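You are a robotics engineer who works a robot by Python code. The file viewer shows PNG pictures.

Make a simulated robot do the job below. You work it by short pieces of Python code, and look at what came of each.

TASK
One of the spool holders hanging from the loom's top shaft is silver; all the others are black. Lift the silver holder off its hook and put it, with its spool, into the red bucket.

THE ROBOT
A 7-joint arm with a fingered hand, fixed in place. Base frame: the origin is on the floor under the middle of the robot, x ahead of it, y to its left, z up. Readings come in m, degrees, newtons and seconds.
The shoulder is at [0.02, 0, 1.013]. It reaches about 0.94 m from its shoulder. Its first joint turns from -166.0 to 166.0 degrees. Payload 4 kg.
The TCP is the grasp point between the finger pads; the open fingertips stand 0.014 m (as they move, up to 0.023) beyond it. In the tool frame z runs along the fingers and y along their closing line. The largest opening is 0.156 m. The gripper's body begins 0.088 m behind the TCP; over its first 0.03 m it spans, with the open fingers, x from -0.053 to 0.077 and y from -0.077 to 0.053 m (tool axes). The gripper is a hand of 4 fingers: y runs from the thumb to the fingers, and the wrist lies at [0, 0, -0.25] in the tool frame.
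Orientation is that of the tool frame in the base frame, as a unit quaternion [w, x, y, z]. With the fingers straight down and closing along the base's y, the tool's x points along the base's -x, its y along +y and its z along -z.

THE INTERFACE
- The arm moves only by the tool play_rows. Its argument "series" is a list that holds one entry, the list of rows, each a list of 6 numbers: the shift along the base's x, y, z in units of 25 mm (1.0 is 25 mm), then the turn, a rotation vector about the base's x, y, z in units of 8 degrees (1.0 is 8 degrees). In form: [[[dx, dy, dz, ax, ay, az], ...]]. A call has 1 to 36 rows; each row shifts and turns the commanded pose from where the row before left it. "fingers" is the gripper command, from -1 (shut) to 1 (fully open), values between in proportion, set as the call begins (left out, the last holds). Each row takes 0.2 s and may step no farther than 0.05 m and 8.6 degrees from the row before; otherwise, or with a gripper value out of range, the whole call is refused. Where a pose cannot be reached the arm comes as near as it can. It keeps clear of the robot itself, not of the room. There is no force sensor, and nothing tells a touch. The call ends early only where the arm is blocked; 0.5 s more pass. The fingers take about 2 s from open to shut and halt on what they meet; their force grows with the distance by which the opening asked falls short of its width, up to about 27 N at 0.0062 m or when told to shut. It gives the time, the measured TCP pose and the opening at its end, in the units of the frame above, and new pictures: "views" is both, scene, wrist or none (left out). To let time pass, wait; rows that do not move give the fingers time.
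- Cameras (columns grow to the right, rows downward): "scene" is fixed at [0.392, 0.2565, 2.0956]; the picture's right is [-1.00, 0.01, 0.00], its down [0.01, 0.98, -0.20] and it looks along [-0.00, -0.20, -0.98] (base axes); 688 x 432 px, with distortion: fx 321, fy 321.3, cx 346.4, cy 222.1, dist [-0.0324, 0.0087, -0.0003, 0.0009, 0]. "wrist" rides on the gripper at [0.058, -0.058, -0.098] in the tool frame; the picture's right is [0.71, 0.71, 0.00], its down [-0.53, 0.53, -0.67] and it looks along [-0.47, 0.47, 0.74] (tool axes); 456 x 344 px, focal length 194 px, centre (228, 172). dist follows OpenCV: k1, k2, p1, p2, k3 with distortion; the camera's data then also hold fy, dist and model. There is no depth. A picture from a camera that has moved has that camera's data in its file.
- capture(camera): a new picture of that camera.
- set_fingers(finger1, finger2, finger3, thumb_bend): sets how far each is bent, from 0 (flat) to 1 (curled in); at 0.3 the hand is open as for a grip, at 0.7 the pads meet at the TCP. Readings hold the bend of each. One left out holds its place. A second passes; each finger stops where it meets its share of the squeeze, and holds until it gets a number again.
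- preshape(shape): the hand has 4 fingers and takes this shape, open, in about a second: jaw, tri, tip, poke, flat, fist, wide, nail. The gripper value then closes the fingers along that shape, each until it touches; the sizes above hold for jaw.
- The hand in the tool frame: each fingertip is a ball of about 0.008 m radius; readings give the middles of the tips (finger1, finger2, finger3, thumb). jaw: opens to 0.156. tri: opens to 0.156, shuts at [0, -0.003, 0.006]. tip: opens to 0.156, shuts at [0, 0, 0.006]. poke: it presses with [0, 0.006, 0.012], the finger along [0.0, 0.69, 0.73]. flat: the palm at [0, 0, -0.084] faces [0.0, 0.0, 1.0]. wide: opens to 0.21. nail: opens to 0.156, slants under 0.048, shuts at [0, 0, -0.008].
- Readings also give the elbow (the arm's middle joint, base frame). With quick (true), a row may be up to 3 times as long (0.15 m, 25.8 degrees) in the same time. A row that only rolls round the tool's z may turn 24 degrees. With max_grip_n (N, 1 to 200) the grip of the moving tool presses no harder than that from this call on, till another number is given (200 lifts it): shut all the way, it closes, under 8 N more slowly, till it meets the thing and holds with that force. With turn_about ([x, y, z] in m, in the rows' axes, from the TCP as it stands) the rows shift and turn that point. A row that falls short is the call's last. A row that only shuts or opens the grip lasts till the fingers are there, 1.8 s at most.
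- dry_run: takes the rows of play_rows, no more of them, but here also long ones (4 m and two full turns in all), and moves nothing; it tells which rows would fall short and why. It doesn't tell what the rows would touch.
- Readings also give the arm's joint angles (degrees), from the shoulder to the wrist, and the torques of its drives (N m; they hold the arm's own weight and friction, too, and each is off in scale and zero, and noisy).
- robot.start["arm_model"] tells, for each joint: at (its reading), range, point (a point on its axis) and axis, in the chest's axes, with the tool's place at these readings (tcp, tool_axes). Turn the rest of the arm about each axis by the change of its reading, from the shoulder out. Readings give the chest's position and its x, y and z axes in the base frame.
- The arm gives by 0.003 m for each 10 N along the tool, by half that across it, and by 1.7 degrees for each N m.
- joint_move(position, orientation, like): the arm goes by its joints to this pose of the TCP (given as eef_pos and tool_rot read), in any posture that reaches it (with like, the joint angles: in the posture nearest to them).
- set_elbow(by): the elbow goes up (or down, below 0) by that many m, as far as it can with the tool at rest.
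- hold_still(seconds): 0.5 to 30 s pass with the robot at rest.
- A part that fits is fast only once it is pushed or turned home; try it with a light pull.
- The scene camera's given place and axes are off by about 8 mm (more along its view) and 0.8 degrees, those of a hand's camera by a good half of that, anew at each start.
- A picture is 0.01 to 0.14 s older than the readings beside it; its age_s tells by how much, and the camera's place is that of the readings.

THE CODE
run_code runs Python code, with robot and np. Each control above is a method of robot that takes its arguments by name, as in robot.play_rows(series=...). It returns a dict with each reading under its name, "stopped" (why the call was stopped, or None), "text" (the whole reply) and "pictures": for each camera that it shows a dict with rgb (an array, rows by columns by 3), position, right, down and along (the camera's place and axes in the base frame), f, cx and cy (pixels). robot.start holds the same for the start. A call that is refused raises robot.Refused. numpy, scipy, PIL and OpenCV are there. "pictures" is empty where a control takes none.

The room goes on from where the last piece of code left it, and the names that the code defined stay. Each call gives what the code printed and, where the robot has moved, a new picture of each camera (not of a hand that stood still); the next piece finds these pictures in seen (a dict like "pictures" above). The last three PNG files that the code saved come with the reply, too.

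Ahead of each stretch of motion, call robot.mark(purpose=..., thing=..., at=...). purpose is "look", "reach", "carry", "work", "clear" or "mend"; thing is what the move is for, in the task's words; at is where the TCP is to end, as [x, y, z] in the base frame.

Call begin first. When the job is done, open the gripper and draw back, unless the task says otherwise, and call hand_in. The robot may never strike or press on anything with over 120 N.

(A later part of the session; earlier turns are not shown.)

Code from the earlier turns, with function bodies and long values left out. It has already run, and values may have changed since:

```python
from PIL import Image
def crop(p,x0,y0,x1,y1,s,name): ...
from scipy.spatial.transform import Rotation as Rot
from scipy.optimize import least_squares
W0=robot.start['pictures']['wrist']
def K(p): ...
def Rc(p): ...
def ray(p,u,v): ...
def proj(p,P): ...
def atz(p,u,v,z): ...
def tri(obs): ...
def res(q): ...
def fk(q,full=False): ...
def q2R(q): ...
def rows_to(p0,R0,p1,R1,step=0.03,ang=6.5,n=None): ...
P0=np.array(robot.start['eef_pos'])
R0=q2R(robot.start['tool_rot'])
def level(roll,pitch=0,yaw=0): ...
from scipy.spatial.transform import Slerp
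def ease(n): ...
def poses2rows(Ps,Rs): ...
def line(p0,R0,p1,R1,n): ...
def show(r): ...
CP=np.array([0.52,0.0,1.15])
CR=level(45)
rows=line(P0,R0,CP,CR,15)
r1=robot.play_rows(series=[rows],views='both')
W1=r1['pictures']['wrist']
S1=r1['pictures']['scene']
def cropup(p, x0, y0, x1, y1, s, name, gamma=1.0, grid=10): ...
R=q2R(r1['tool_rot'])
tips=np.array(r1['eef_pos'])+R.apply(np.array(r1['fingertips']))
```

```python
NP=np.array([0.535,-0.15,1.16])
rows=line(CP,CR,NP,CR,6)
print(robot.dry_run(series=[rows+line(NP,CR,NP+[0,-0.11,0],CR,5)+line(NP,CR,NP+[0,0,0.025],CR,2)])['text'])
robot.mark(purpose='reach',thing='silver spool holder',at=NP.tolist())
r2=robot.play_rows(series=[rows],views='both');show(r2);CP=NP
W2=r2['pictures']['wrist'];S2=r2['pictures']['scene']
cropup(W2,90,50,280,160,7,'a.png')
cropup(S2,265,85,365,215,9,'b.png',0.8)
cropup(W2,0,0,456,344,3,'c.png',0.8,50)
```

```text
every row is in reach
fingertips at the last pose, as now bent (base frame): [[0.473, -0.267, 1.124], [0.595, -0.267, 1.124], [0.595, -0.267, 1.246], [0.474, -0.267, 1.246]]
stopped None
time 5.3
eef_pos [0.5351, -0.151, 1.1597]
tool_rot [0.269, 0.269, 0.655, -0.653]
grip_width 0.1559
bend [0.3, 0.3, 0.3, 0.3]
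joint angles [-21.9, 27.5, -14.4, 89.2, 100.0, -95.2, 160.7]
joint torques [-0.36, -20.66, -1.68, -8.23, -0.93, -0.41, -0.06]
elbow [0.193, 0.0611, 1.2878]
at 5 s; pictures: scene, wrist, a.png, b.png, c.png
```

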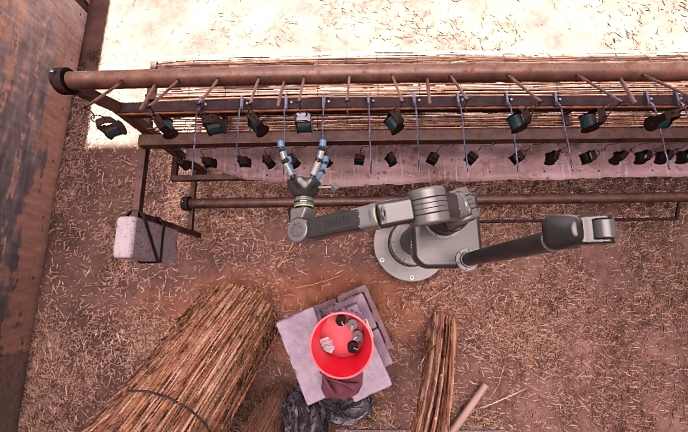

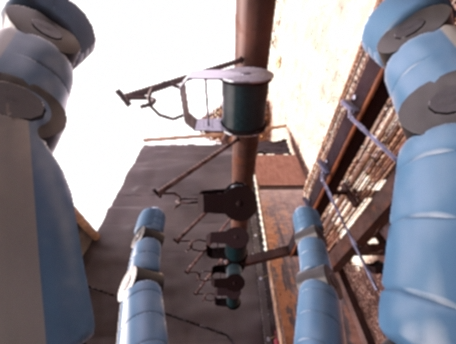

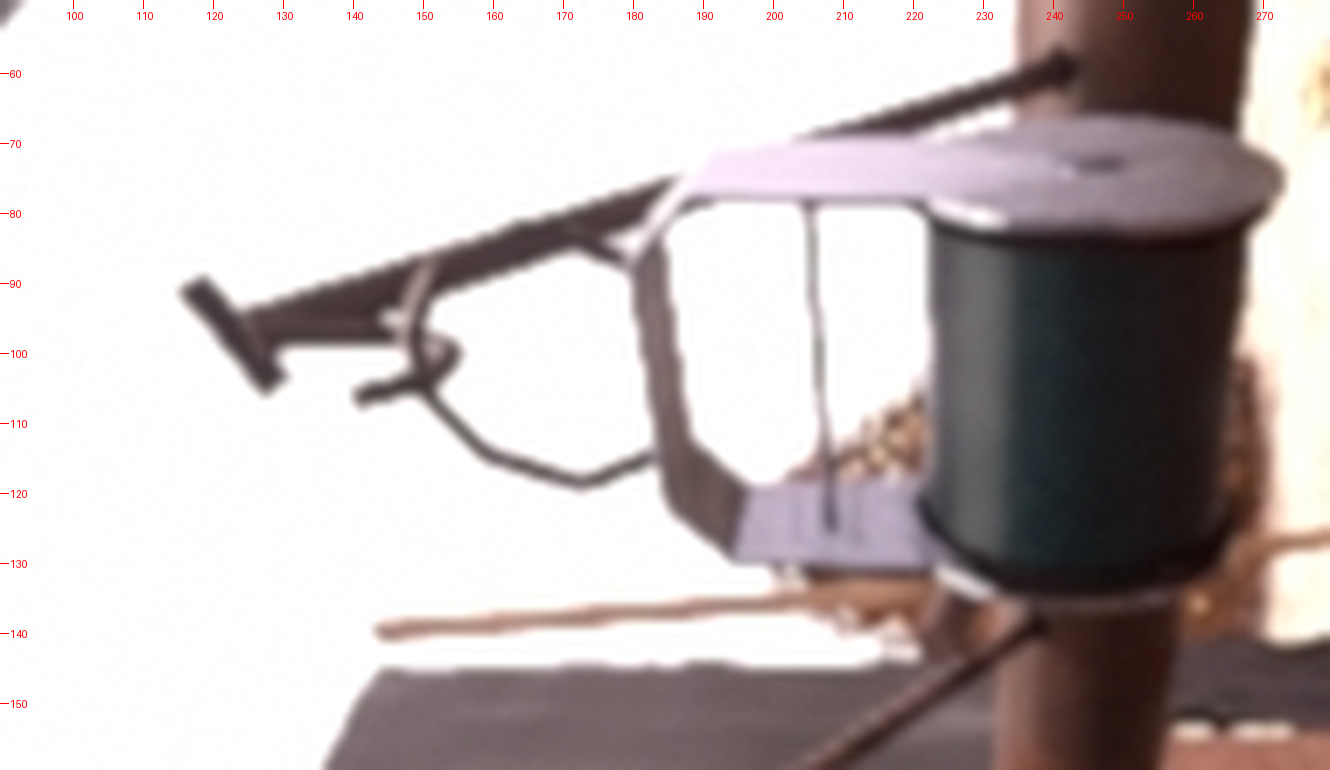

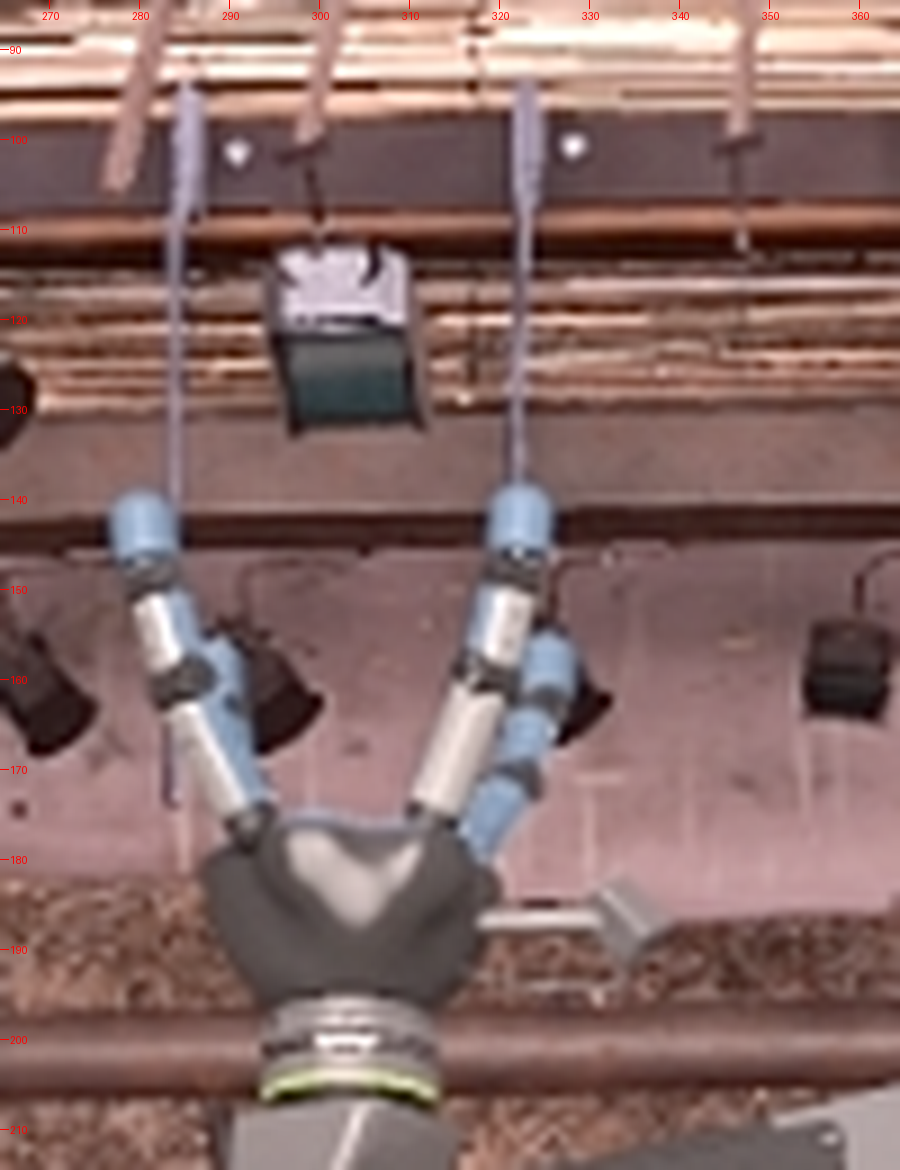

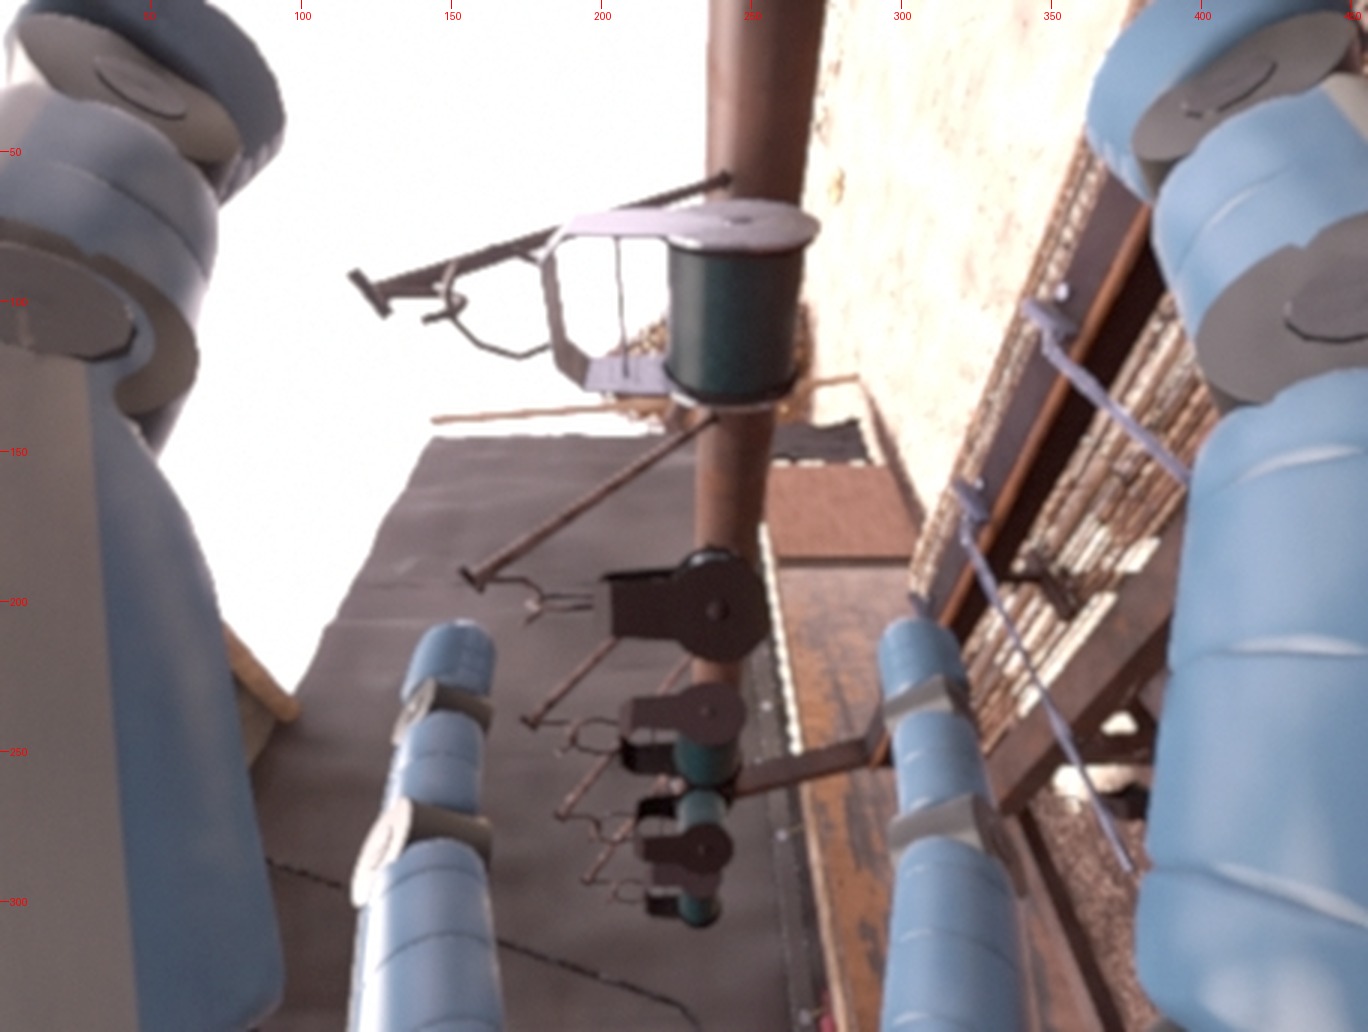

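```python
def adj(p,d):
    q=dict(p);M=Rc(p)
    q['position']=p['position']+M.T@d[:3]
    M2=Rot.from_rotvec(np.radians(d[3:6])).as_matrix()@M
    q['right'],q['down'],q['along']=M2
    return q
cams={'S':S1,'W0':W0,'W1':W1,'W2':W2}
pts={
'Ta':{'S':(300.3,100.3),'W1':(153.5,66.5),'W2':(117,90.5)},
'Tb':{'S':(295.5,102.3),'W1':(159.3,75.8),'W2':(128.3,104.7)},
'hooktip':{'S':(299.5,112.5),'W1':(169,74.5),'W2':(140.7,106.3)},
'hookbot':{'S':(299.8,110),'W1':(174.8,72.5),'W2':(153.3,100)},
'axle':{'S':(311,124.5),'W1':(231.5,54.5),'W2':(246.5,72.7)},
'flangebot':{'W1':(247.7,55),'W2':(273,75)},
'bail1':{'W1':(187,84.7),'W2':(172.5,118.7)},
'bail2':{'W1':(178,81),'W2':(159,114.5)},
'farcorner':{'W1':(200.5,91),'W2':(194,129.7)},
'nbaxle':{'S':(262.6,130.2),'W1':(229.5,148),'W2':(238.5,202.5)},
'nbtip':{'S':(249.2,102.6),'W1':(172.7,144.7),'W2':(157.5,191.5)},
'nb2tip':{'S':(199.5,103.3),'W1':(184,190.5),'W2':(176,240)},
'blue':{'S':(283.5,174),'W1':(376,156),'W2':(375.5,288.5)},
'rodbase':{'S':(303.4,76.4),'W1':(232.5,50),'W2':(241.5,59)},
'slab':{'S':(276.2,322.8),'W0':(244,150)},
'stone':{'S':(364.2,284.5),'W0':(290.5,1)},
'stone2':{'S':(362,292.3),'W0':(305.5,23.5)},
}
names=list(pts)
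X0=np.array([tri([(cams[c],*uv) for c,uv in pts[n].items()])[0] for n in names])
fobs=[(r1,[(331,202.5),(293,202.9),(285,191.8),(328,191.3)]),(r2,[(325.5,157.3),(288.3,157.8),(280.3,142),(322.3,141.3)])]
dirs=np.array([[1,0,0],[0,1,0],[-1,0,0],[0,-1,0]],float)
def resid(x):
    ds,dw,ft=x[:6],x[6:12],x[12:14];X=x[14:].reshape(-1,3)
    C={c:adj(p,ds if c=='S' else dw) for c,p in cams.items()}
    o=[]
    for n,P in zip(names,X):
        for c,uv in pts[n].items(): o+=list((proj(C[c],P)[0]-uv)/(1.2 if c=='W0' else 0.6))
    for rr,ob in fobs:
        T=np.array(rr['eef_pos'])+q2R(rr['tool_rot']).apply(dirs*ft[0]+[0,0,ft[1]])
        o+=list(((proj(C['S'],T)-ob)/0.5).ravel())
    o+=list(((proj(C['W2'],T[1:3])-[(304,218),(154,218)])/3).ravel())
    o+=list(ds/[.006,.006,.012,.6,.6,.6])+list(dw/[.0035,.0035,.007,.35,.35,.35])+[(ft[0]-0.086)/0.002,(ft[1]-0.005)/0.002]
    return np.array(o)
sol=least_squares(resid,np.concatenate([np.zeros(12),[0.086,0.005],X0.ravel()]),loss='soft_l1',x_scale='jac')
x=sol.x;DS,DW=x[:6],x[6:12];print(DS,DW,x[12:14],sol.cost)
cov=np.sqrt(np.diag(np.linalg.inv(sol.jac.T@sol.jac)))
for n,P,s in zip(names,x[14:].reshape(-1,3),cov[14:].reshape(-1,3)): print(n,P,s)
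print(sol.fun.round(1))
```

```text
[-0.0079  0.0012 -0.0066  0.3621  0.4313 -0.1655] [-0.      0.0013  0.0191  0.3877 -0.1272 -0.3275] [0.0875 0.0052] 159.29813981358583
Ta [ 0.5341 -0.2617  1.2683] [0.0014 0.0027 0.0021]
Tb [ 0.5479 -0.2603  1.2616] [0.0014 0.0027 0.002 ]
hooktip [ 0.5404 -0.2395  1.2398] [0.0014 0.0027 0.002 ]
hookbot [ 0.5404 -0.253   1.2322] [0.0014 0.0028 0.002 ]
axle [ 0.5159 -0.253   1.1427] [0.0015 0.0032 0.002 ]
flangebot [ 0.5175 -0.2532  1.1185] [0.0026 0.0082 0.0025]
bail1 [ 0.5598 -0.253   1.2169] [0.0031 0.0066 0.0026]
bail2 [ 0.5536 -0.2501  1.2291] [0.0033 0.0072 0.003 ]
farcorner [ 0.5662 -0.2415  1.1939] [0.0031 0.006  0.0021]
nbaxle [ 0.6745 -0.2337  1.1449] [0.0021 0.0027 0.002 ]
nbtip [ 0.6826 -0.2609  1.2647] [0.002  0.0028 0.0021]
nb2tip [ 0.8293 -0.2625  1.2637] [0.0028 0.0028 0.0026]
blue [ 0.6187 -0.1111  1.055 ] [0.0035 0.0026 0.0034]
rodbase [ 0.5435 -0.435   1.1353] [0.0017 0.0041 0.0023]
slab [0.7401 0.4298 0.5608] [0.0057 0.0065 0.015 ]
stone [0.3075 0.2577 0.1706] [0.0073 0.0067 0.0447]
stone2 [0.3336 0.2998 0.3768] [0.005  0.0063 0.0278]
[  -0.4    0.1   -0.2   -0.4    0.1    0.1    0.2   -0.2    0.1   -0.1
   -0.1    0.2   -0.4    0.2   -0.2    0.1    0.1   -0.2   -0.1   -0.3
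    1.1   -0.9   -0.4    0.5    0.6   -0.2    0.2   -0.6   -0.1    0.5
   -0.3    0.5    0.2   -0.3   -0.3   -0.1    0.2    0.1    0.9    0.4
   -0.5   -0.2   -0.2   -0.     0.1    0.    -0.4    0.3    0.5   -0.4
   -0.4    0.1   -0.    -0.4    0.8   -1.5   -0.3    1.    -0.1   -0.1
    0.6   -0.7   -0.3    0.5    0.7    2.4 -128.5   17.     0.5   -0.7
    1.2   -0.1    0.8    0.7   -0.5   -0.1   -0.    -0.     0.1   -0.
    0.7   -0.4   -0.2    0.8   -0.5    0.2    0.2   -0.4   -0.8   -0.6
   -0.5   -0.2    0.4    0.3   -0.1   -0.1   -0.1    0.5    0.1    0.8
    0.3   -0.1   -0.1   -0.3    0.5   -0.3   -0.8    0.1   -1.3    0.2
   -0.5    0.6    0.7   -0.3   -0.     0.4    2.7    1.1   -0.4   -0.9
    0.7    0.1]
at 5 s; pictures: none, as the robot has not moved
```

```python
pts['blue']={'S':(283.5,174),'W1':(376,156)}
X0=np.array([tri([(cams[c],*uv) for c,uv in pts[n].items()])[0] for n in names])
sol=least_squares(resid,np.concatenate([np.zeros(12),[0.086,0.005],X0.ravel()]),loss='soft_l1',x_scale='jac')
x=sol.x;DS,DW=x[:6],x[6:12];print(DS,DW,x[12:14],sol.cost)
cov=np.sqrt(np.diag(np.linalg.inv(sol.jac.T@sol.jac)))
for n,P,s in zip(names,x[14:].reshape(-1,3),cov[14:].reshape(-1,3)): print(n,P,s)
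print(sol.fun.round(1))
Sa=adj(S1,DS);W2a=adj(W2,DW);W1a=adj(W1,DW)
for n,uv in [('flange front far',(297,133)),('flange front near',(311.5,132.3))]: print(n,atz(Sa,*uv,1.132))
for uv in [(295.5,112.6),(309.8,112.3),(295.8,120.5),(309.8,120.2)]: print(atz(Sa,*uv,1.202))
```

```text
[-0.0085  0.0028 -0.0053  0.2526  0.4039 -0.1957] [-0.0001  0.0016  0.0179  0.362  -0.1487 -0.4302] [0.0875 0.0053] 13.336419237706835
Ta [ 0.5336 -0.2615  1.2685] [0.0014 0.0027 0.002 ]
Tb [ 0.5475 -0.2601  1.2618] [0.0014 0.0027 0.0019]
hooktip [ 0.54   -0.2393  1.24  ] [0.0013 0.0027 0.0019]
hookbot [ 0.54   -0.253   1.2324] [0.0014 0.0028 0.0019]
axle [ 0.5156 -0.2534  1.1424] [0.0014 0.0032 0.0019]
flangebot [ 0.5171 -0.2529  1.1182] [0.0027 0.0086 0.0025]
bail1 [ 0.5588 -0.2512  1.2165] [0.0031 0.0067 0.0025]
bail2 [ 0.5525 -0.2484  1.2287] [0.0032 0.007  0.0029]
farcorner [ 0.5653 -0.24    1.1936] [0.0031 0.006  0.002 ]
nbaxle [ 0.6746 -0.2334  1.1449] [0.0022 0.0028 0.0019]
nbtip [ 0.6823 -0.2607  1.265 ] [0.002  0.0028 0.002 ]
nb2tip [ 0.8289 -0.2621  1.2639] [0.0027 0.0028 0.0025]
blue [ 0.6526 -0.1746  0.8966] [0.0033 0.0045 0.0049]
rodbase [ 0.5433 -0.4359  1.1347] [0.0017 0.0041 0.0022]
slab [0.7386 0.4273 0.5651] [0.0056 0.0062 0.0147]
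stone [0.3083 0.2554 0.1865] [0.0071 0.0065 0.0428]
stone2 [0.334  0.2976 0.3873] [0.0049 0.0061 0.0265]
[-0.2  0.1 -0.5 -0.2  0.3  0.1  0.4 -0.1 -0.1  0.1  0.1  0.1 -0.3  0.3
 -0.4  0.3  0.2 -0.3 -0.  -0.3  0.9 -0.7 -0.4  0.4  0.7 -0.2  0.1 -0.4
 -0.1  0.4 -0.4  0.6  0.2 -0.3 -0.4 -0.1  0.2  0.1  0.8  0.4 -0.4 -0.2
 -0.4 -0.   0.2  0.  -0.5  0.6  0.4 -0.2 -0.3 -0.1 -0.1 -0.3  0.6 -1.4
 -0.3  0.8 -0.2  0.   0.5 -0.7 -0.3  0.3  0.3 -0.3  0.   0.2  1.3 -0.1
  0.7  0.8 -0.5 -0.1  0.1  0.  -0.1  0.   0.7 -0.4 -0.2  0.8 -0.4  0.2
  0.2 -0.4 -0.8 -0.5 -0.6 -0.   0.3  0.3 -0.  -0.1 -0.2  0.6  0.   1.
  0.2 -0.1 -0.2 -0.4  0.3 -0.6 -0.5 -0.2 -1.4  0.5 -0.4  0.4  0.7 -0.3
 -0.   0.5  2.6  1.  -0.4 -1.2  0.7  0.2]
flange front far [ 0.5637 -0.2291  1.132 ]
flange front near [ 0.5163 -0.2307  1.132 ]
[ 0.558  -0.2618  1.202 ]
[ 0.5139 -0.2619  1.202 ]
[ 0.5565 -0.2352  1.202 ]
[ 0.5136 -0.2354  1.202 ]
at 5 s; pictures: none, as the robot has not moved
```

```python
NP=np.array([0.540,-0.249,1.1568])
rows=line(CP,CR,NP,CR,6)
robot.mark(purpose='reach',thing='silver spool holder',at=NP.tolist())
r3=robot.play_rows(series=[rows],views='both');show(r3);CP=NP
W3=r3['pictures']['wrist'];S3=r3['pictures']['scene']
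cropup(S3,265,85,345,165,12,'b.png',0.8)
cropup(W3,0,0,456,344,3,'c.png',0.8,50)
PT=dict(zip(names,x[14:].reshape(-1,3)))
for n in ('Ta','Tb','hooktip','hookbot','axle','flangebot','farcorner'): print(n,proj(adj(W3,DW),PT[n]))
```

```text
stopped None
time 7.0
eef_pos [0.5393, -0.2494, 1.157]
tool_rot [0.269, 0.269, 0.655, -0.653]
grip_width 0.1559
bend [0.3, 0.3, 0.3, 0.3]
joint angles [-13.9, 27.2, -17.8, 90.4, 96.4, -84.5, 161.2]
joint torques [-0.63, -20.59, -2.02, -8.34, -0.91, -0.44, -0.07]
elbow [0.1981, 0.034, 1.2866]
Ta [[ 43.0125 138.2791]]
Tb [[ 65.9756 157.9484]]
hooktip [[ 75.1061 170.684 ]]
hookbot [[101.4034 155.1498]]
axle [[258.4427 115.1762]]
flangebot [[305.6    118.0905]]
farcorner [[171.2539 199.516 ]]
at 7 s; pictures: scene, wrist, b.png, c.png
```

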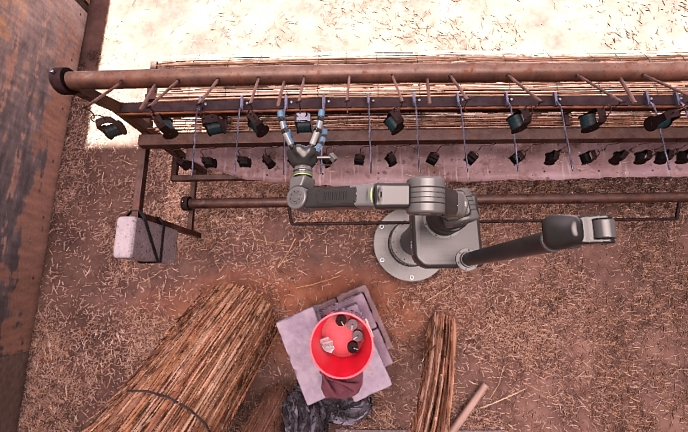

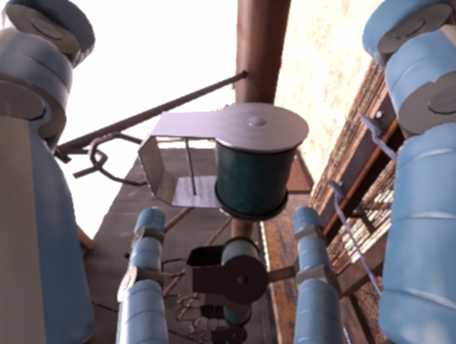

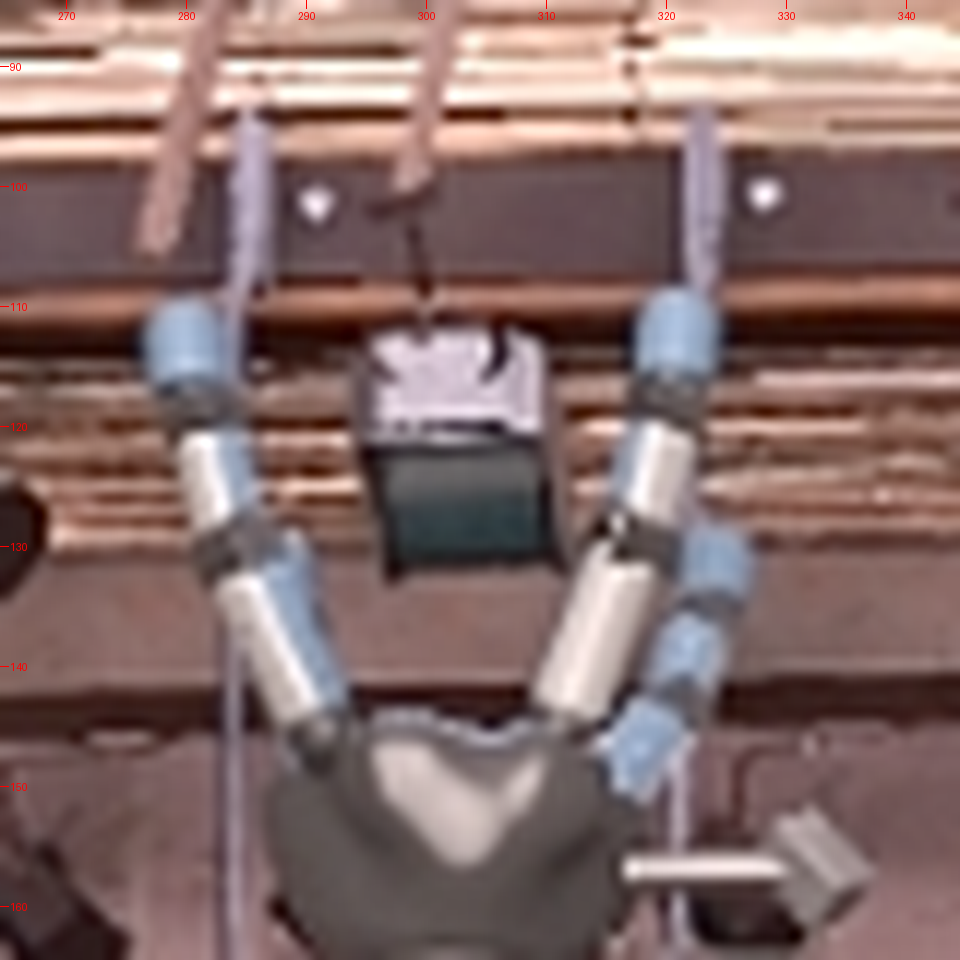

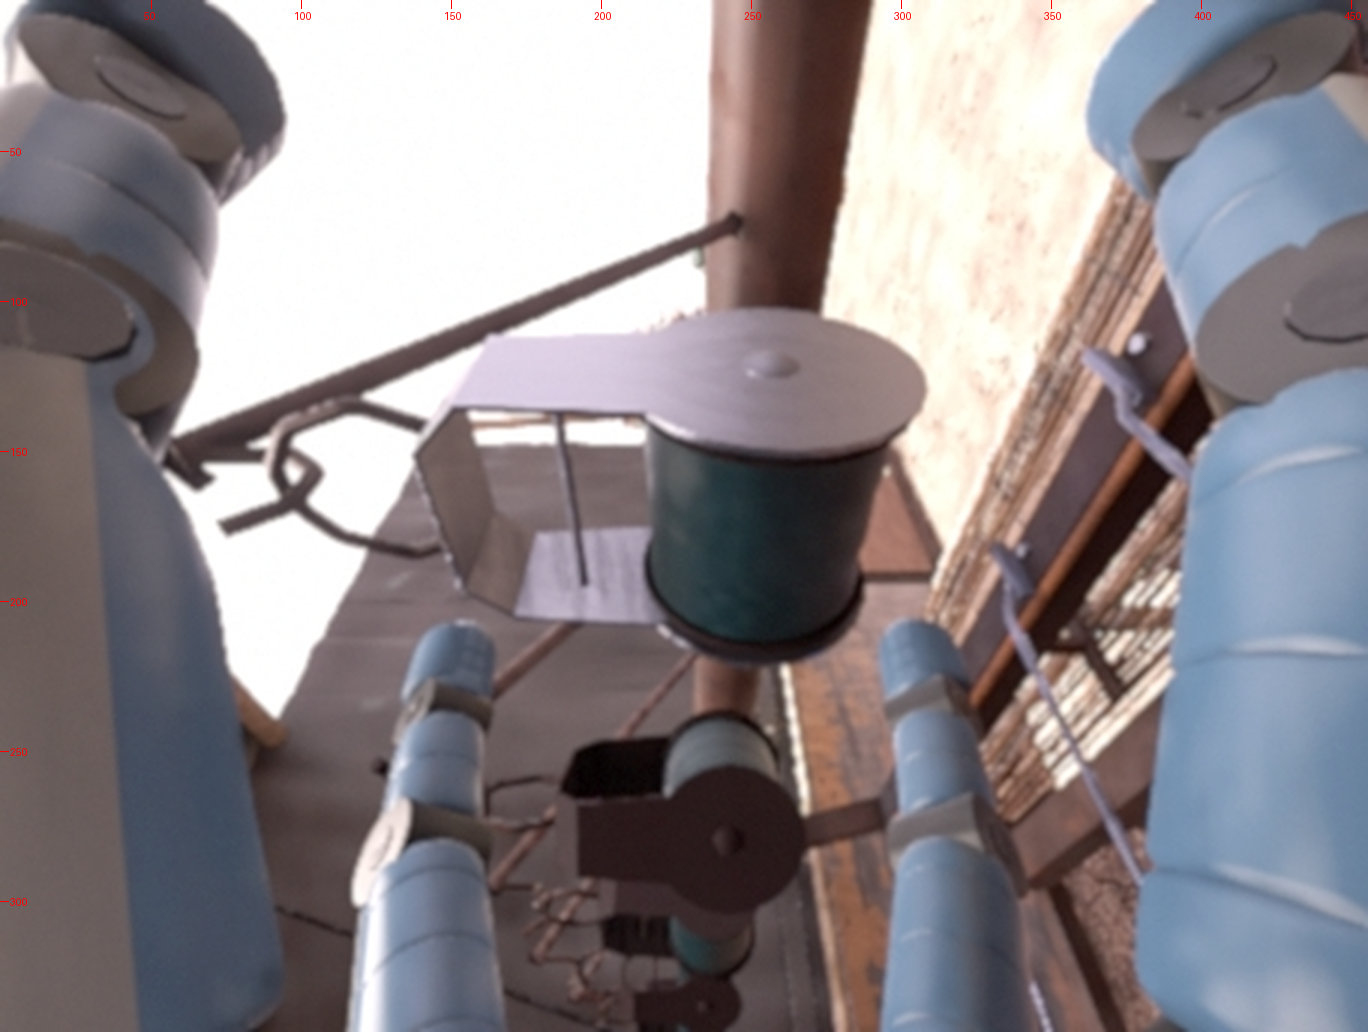

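```python
cams['W3']=W3
for n,uv in {'Tb':(68.5,161),'hooktip':(73.5,175.3),'hookbot':(104.3,157),'axle':(256.5,121.2),'flangebot':(308,127),'bail1':(139.5,183.5),'bail2':(114,178),'farcorner':(170.3,204),'nbaxle':(242,279),'nbtip':(126,255),'rodbase':(244.5,73.7)}.items(): pts[n]['W3']=uv
pts['nearTF']={'W3':(150,135),'W2':(188,78.3)}
pts['nearTB']={'W3':(162,111.5),'W2':(192,71)}
pts['farTB']={'W3':(177.5,177.5),'W2':(196.5,119.3)}
pts['pinfar']={'W3':(194,193.5),'W2':(208.3,125),'W1':(209.3,88)}
names=list(pts)
X0=np.array([tri([(adj(cams[c],DS if c=='S' else DW),*uv) for c,uv in pts[n].items()])[0] for n in names])
fobs.append((r3,[(324,131.3),(287.3,132.2),(279.8,112.6),(321,111.8)]))
sol=least_squares(resid,np.concatenate([DS,DW,[0.086,0.005],X0.ravel()]),loss='soft_l1',x_scale='jac')
x=sol.x;DS,DW=x[:6],x[6:12];print(DS,DW,x[12:14],sol.cost)
cov=np.sqrt(np.diag(np.linalg.inv(sol.jac.T@sol.jac)))
for n,P,s in zip(names,x[14:].reshape(-1,3),cov[14:].reshape(-1,3)): print(n,P,s)
print(np.abs(sol.fun).max())
PT=dict(zip(names,x[14:].reshape(-1,3)))
W3a=adj(W3,DW)
im=cropup(W3,40,80,340,240,4,'a.png',0.9,20)
from PIL import ImageDraw
d=ImageDraw.Draw(im)
hw=(PT['farcorner'][0]-PT['nearTF'][0])/2;xc=(PT['farcorner'][0]+PT['nearTF'][0])/2;print(hw,xc)
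for sx in(-1,1):
  for sz in (-1,1):
    u,v=proj(W3a,[xc+sx*hw,r3['eef_pos'][1]-0.006,r3['eef_pos'][2]+sz*(hw+0.008)])[0]
    X,Y=(u-40+.5)*4,(v-80+.5)*4;d.ellipse([X-5,Y-5,X+5,Y+5],outline='red',width=2)
im.save('a.png')
```

```text
[-0.0073  0.0032 -0.0117  0.3333  0.4515 -0.4009] [ 0.0005 -0.0022  0.0201  0.7642 -0.0104 -0.5902] [0.0886 0.0044] 102.67504642389673
Ta [ 0.5329 -0.2637  1.2674] [0.0014 0.0029 0.003 ]
Tb [ 0.5478 -0.2628  1.2605] [0.0014 0.0027 0.0031]
hooktip [ 0.5389 -0.2397  1.2386] [0.0013 0.0027 0.0031]
hookbot [ 0.5403 -0.2567  1.2314] [0.0015 0.0029 0.0032]
axle [ 0.5157 -0.2527  1.1431] [0.0014 0.0029 0.0031]
flangebot [ 0.5152 -0.2458  1.1202] [0.0017 0.0032 0.0032]
bail1 [ 0.5588 -0.2527  1.215 ] [0.0018 0.003  0.0031]
bail2 [ 0.5526 -0.2515  1.2281] [0.0016 0.0029 0.0031]
farcorner [ 0.563  -0.2391  1.1928] [0.002  0.003  0.0031]
nbaxle [ 0.6734 -0.2336  1.145 ] [0.0018 0.0028 0.0032]
nbtip [ 0.6812 -0.2616  1.2663] [0.0022 0.0028 0.0033]
nb2tip [ 0.8297 -0.2641  1.265 ] [0.0026 0.0031 0.0035]
blue [ 0.6514 -0.174   0.8999] [0.0037 0.005  0.0056]
rodbase [ 0.5447 -0.4365  1.1348] [0.0016 0.0039 0.0031]
slab [0.7431 0.4313 0.56  ] [0.0057 0.0063 0.0147]
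stone [0.3105 0.2605 0.1766] [0.0063 0.0064 0.0407]
stone2 [0.3359 0.3024 0.3788] [0.0051 0.0063 0.0273]
nearTF [ 0.5143 -0.2385  1.1915] [0.0015 0.0031 0.0031]
nearTB [ 0.5147 -0.2617  1.1918] [0.0017 0.0039 0.0032]
farTB [ 0.5631 -0.2621  1.1928] [0.002  0.0032 0.0031]
pinfar [ 0.5615 -0.2459  1.179 ] [0.0018 0.0029 0.003 ]
22.039051266742366
0.02437437520910668 0.5386690278054249
at 7 s; pictures: a.png
```

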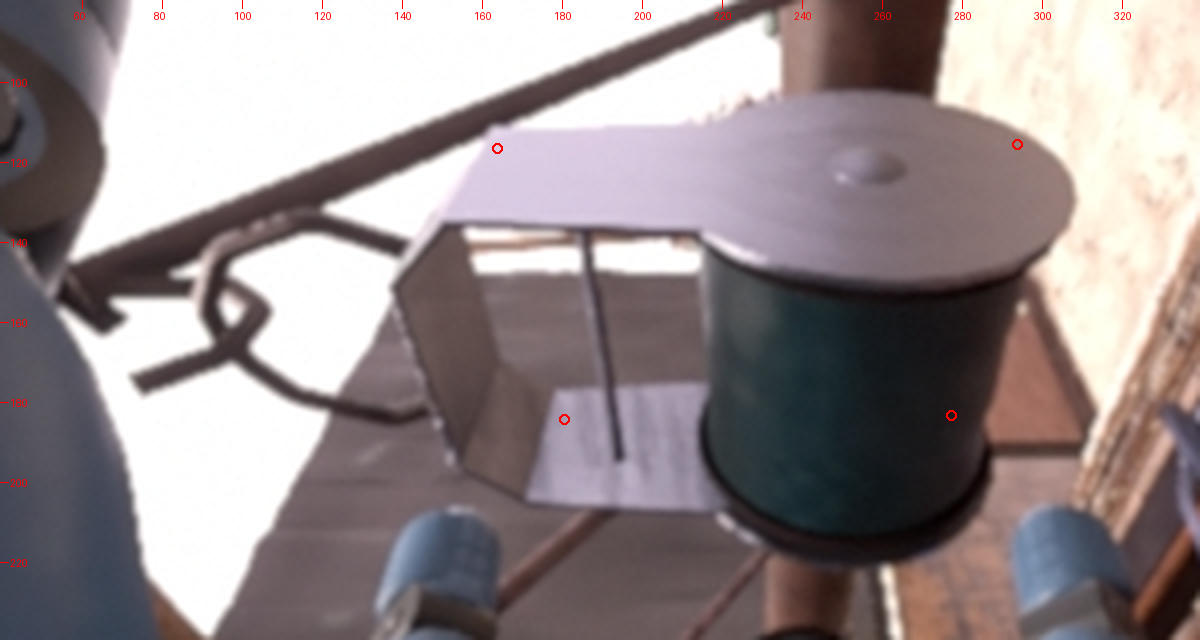

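```python
NP=CP+[0,0.0015,-0.0017]
robot.mark(purpose='reach',thing='silver spool holder',at=NP.tolist())
rows=line(CP,CR,NP,CR,1)+[[0]*6]*7
r4=robot.play_rows(series=[rows],fingers=-1,max_grip_n=18,views='both');show(r4);CP=NP
print(r4['fingertips'])
W4=r4['pictures']['wrist'];S4=r4['pictures']['scene']
cropup(S4,265,85,345,165,12,'b.png',0.8)
cropup(W4,0,0,456,344,3,'c.png',0.8,50)
```

```text
stopped None
time 9.2
eef_pos [0.5403, -0.2485, 1.1564]
tool_rot [0.269, 0.269, 0.655, -0.653]
grip_width 0.1107
bend [0.43, 0.43, 0.42, 0.41]
joint angles [-13.9, 27.3, -17.8, 90.6, 96.4, -84.5, 161.5]
joint torques [-1.18, -19.94, -2.01, -8.6, -0.83, -0.52, -0.1]
elbow [0.1983, 0.0355, 1.2876]
[[0.0613, 0.0005, 0.007], [0.0003, 0.0597, 0.0068], [-0.0616, -0.0005, 0.0068], [-0.0004, -0.0626, 0.0067]]
at 9 s; pictures: scene, wrist, b.png, c.png
```

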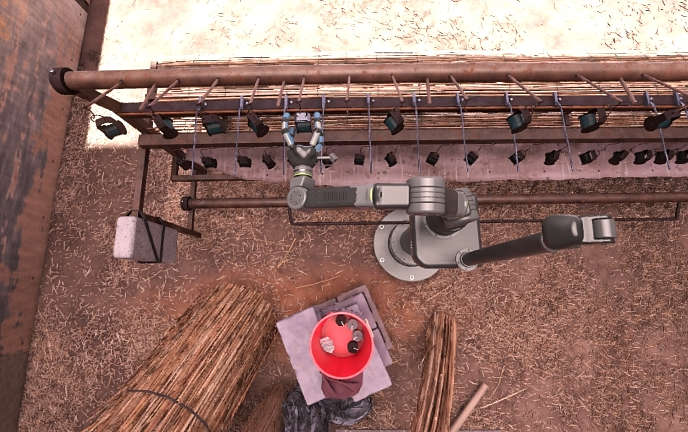

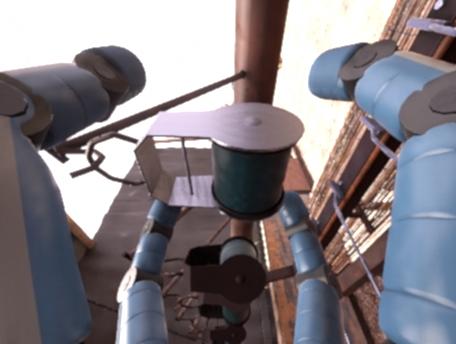

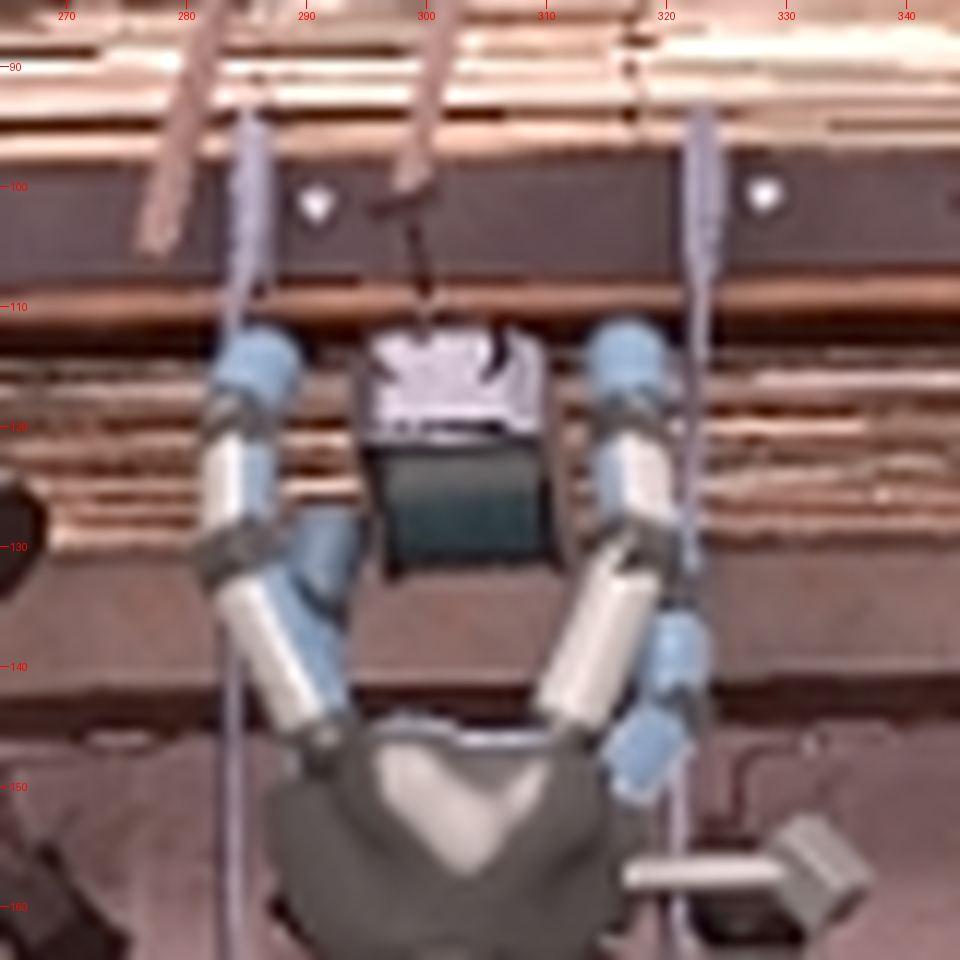

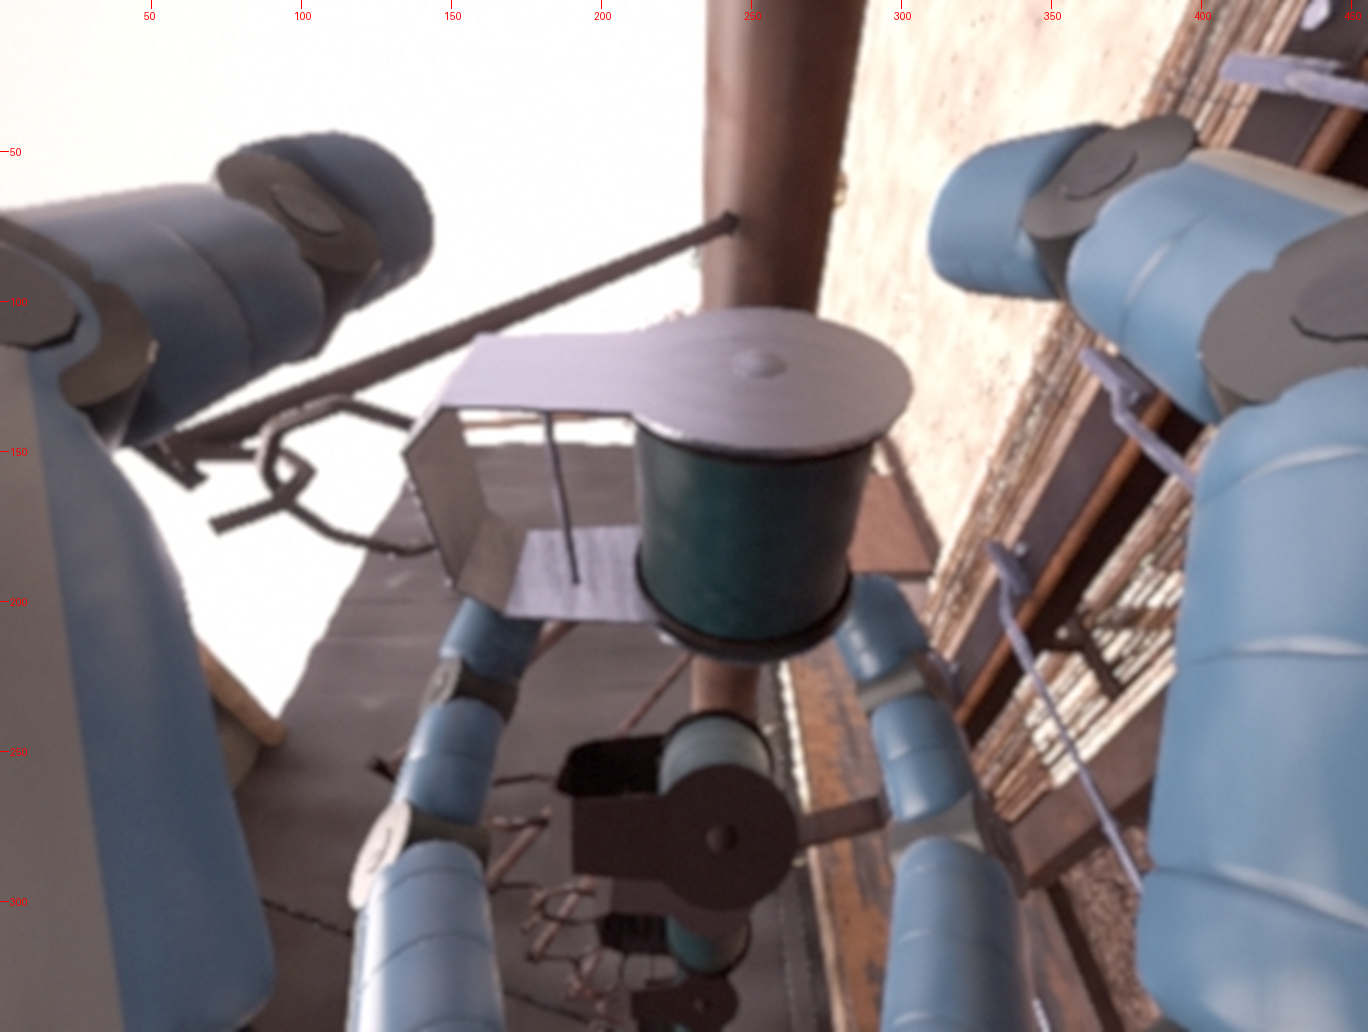

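```python
r5=robot.play_rows(series=[[[0]*6]*5],views='both');show(r5)
print(r5['fingertips'])
W5=r5['pictures']['wrist'];S5=r5['pictures']['scene']
cropup(S5,265,85,345,165,12,'b.png',0.8)
cropup(W5,0,0,456,344,3,'c.png',0.8,50)
```

```text
stopped None
time 12.1
eef_pos [0.5404, -0.2485, 1.1564]
tool_rot [0.269, 0.269, 0.655, -0.653]
grip_width 0.0656
bend [0.55, 0.57, 0.56, 0.52]
joint angles [-13.9, 27.3, -17.8, 90.6, 96.4, -84.5, 161.4]
joint torques [-0.81, -20.18, -2.05, -8.52, -0.85, -0.6, -0.06]
elbow [0.1999, 0.0317, 1.2869]
[[0.0363, -0.0047, 0.0051], [-0.006, 0.0349, 0.0034], [-0.0355, 0.0052, 0.0054], [0.0002, -0.04, 0.0041]]
at 12 s; pictures: scene, wrist, b.png, c.png
```

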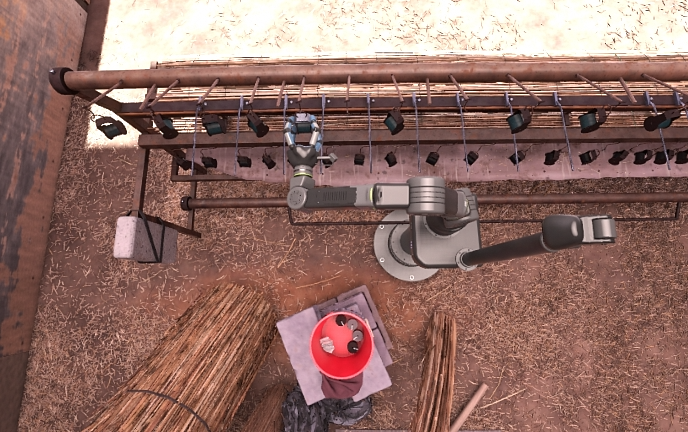

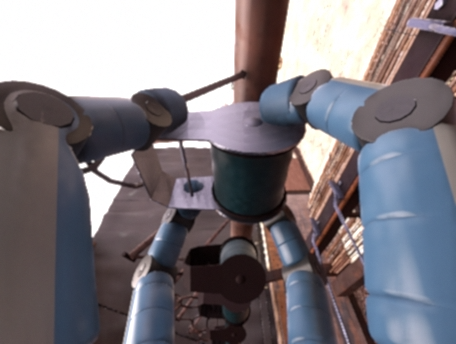

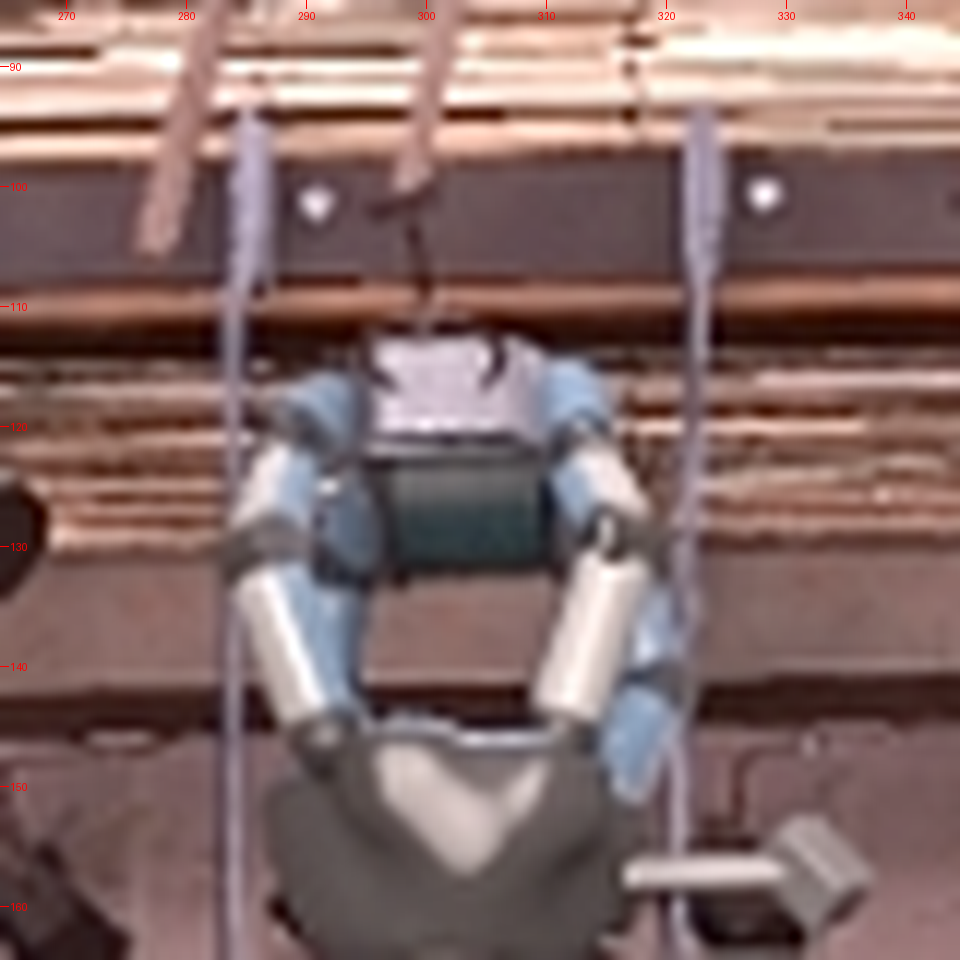

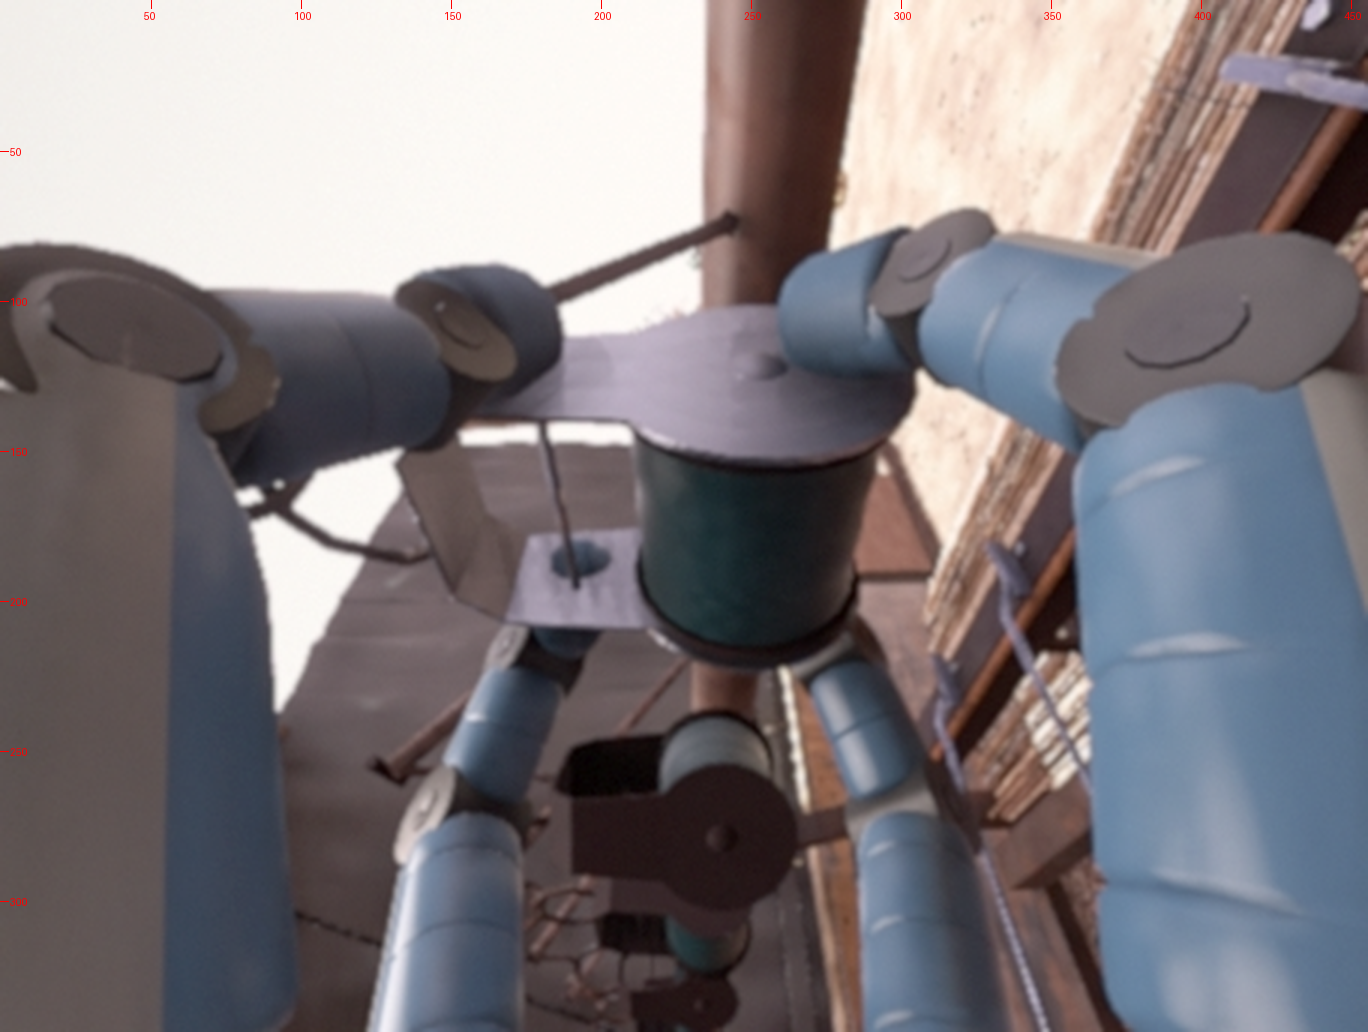

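```python
NP=CP+[0,0.002,0.017]
robot.mark(purpose='carry',thing='silver spool holder',at=NP.tolist())
r6=robot.play_rows(series=[line(CP,CR,NP,CR,4)],views='both');show(r6);CP=NP
print(r6['fingertips'])
W6=r6['pictures']['wrist'];S6=r6['pictures']['scene']
cropup(S6,280,85,330,140,16,'b.png',0.8)
cropup(W6,40,80,340,240,4,'c.png',0.8,20)
```

```text
stopped None
time 13.4
eef_pos [0.5384, -0.2462, 1.1716]
tool_rot [0.269, 0.269, 0.655, -0.653]
grip_width 0.0655
bend [0.55, 0.56, 0.56, 0.52]
joint angles [-14.1, 26.1, -17.8, 89.7, 96.3, -85.0, 159.3]
joint torques [-0.89, -20.47, -2.07, -9.48, -1.07, -0.61, -0.12]
elbow [0.1931, 0.031, 1.2902]
[[0.0383, -0.0054, 0.0041], [-0.0055, 0.0349, 0.0051], [-0.0355, 0.0052, 0.0054], [0.0002, -0.04, 0.0041]]
at 13 s; pictures: scene, wrist, b.png, c.png
```

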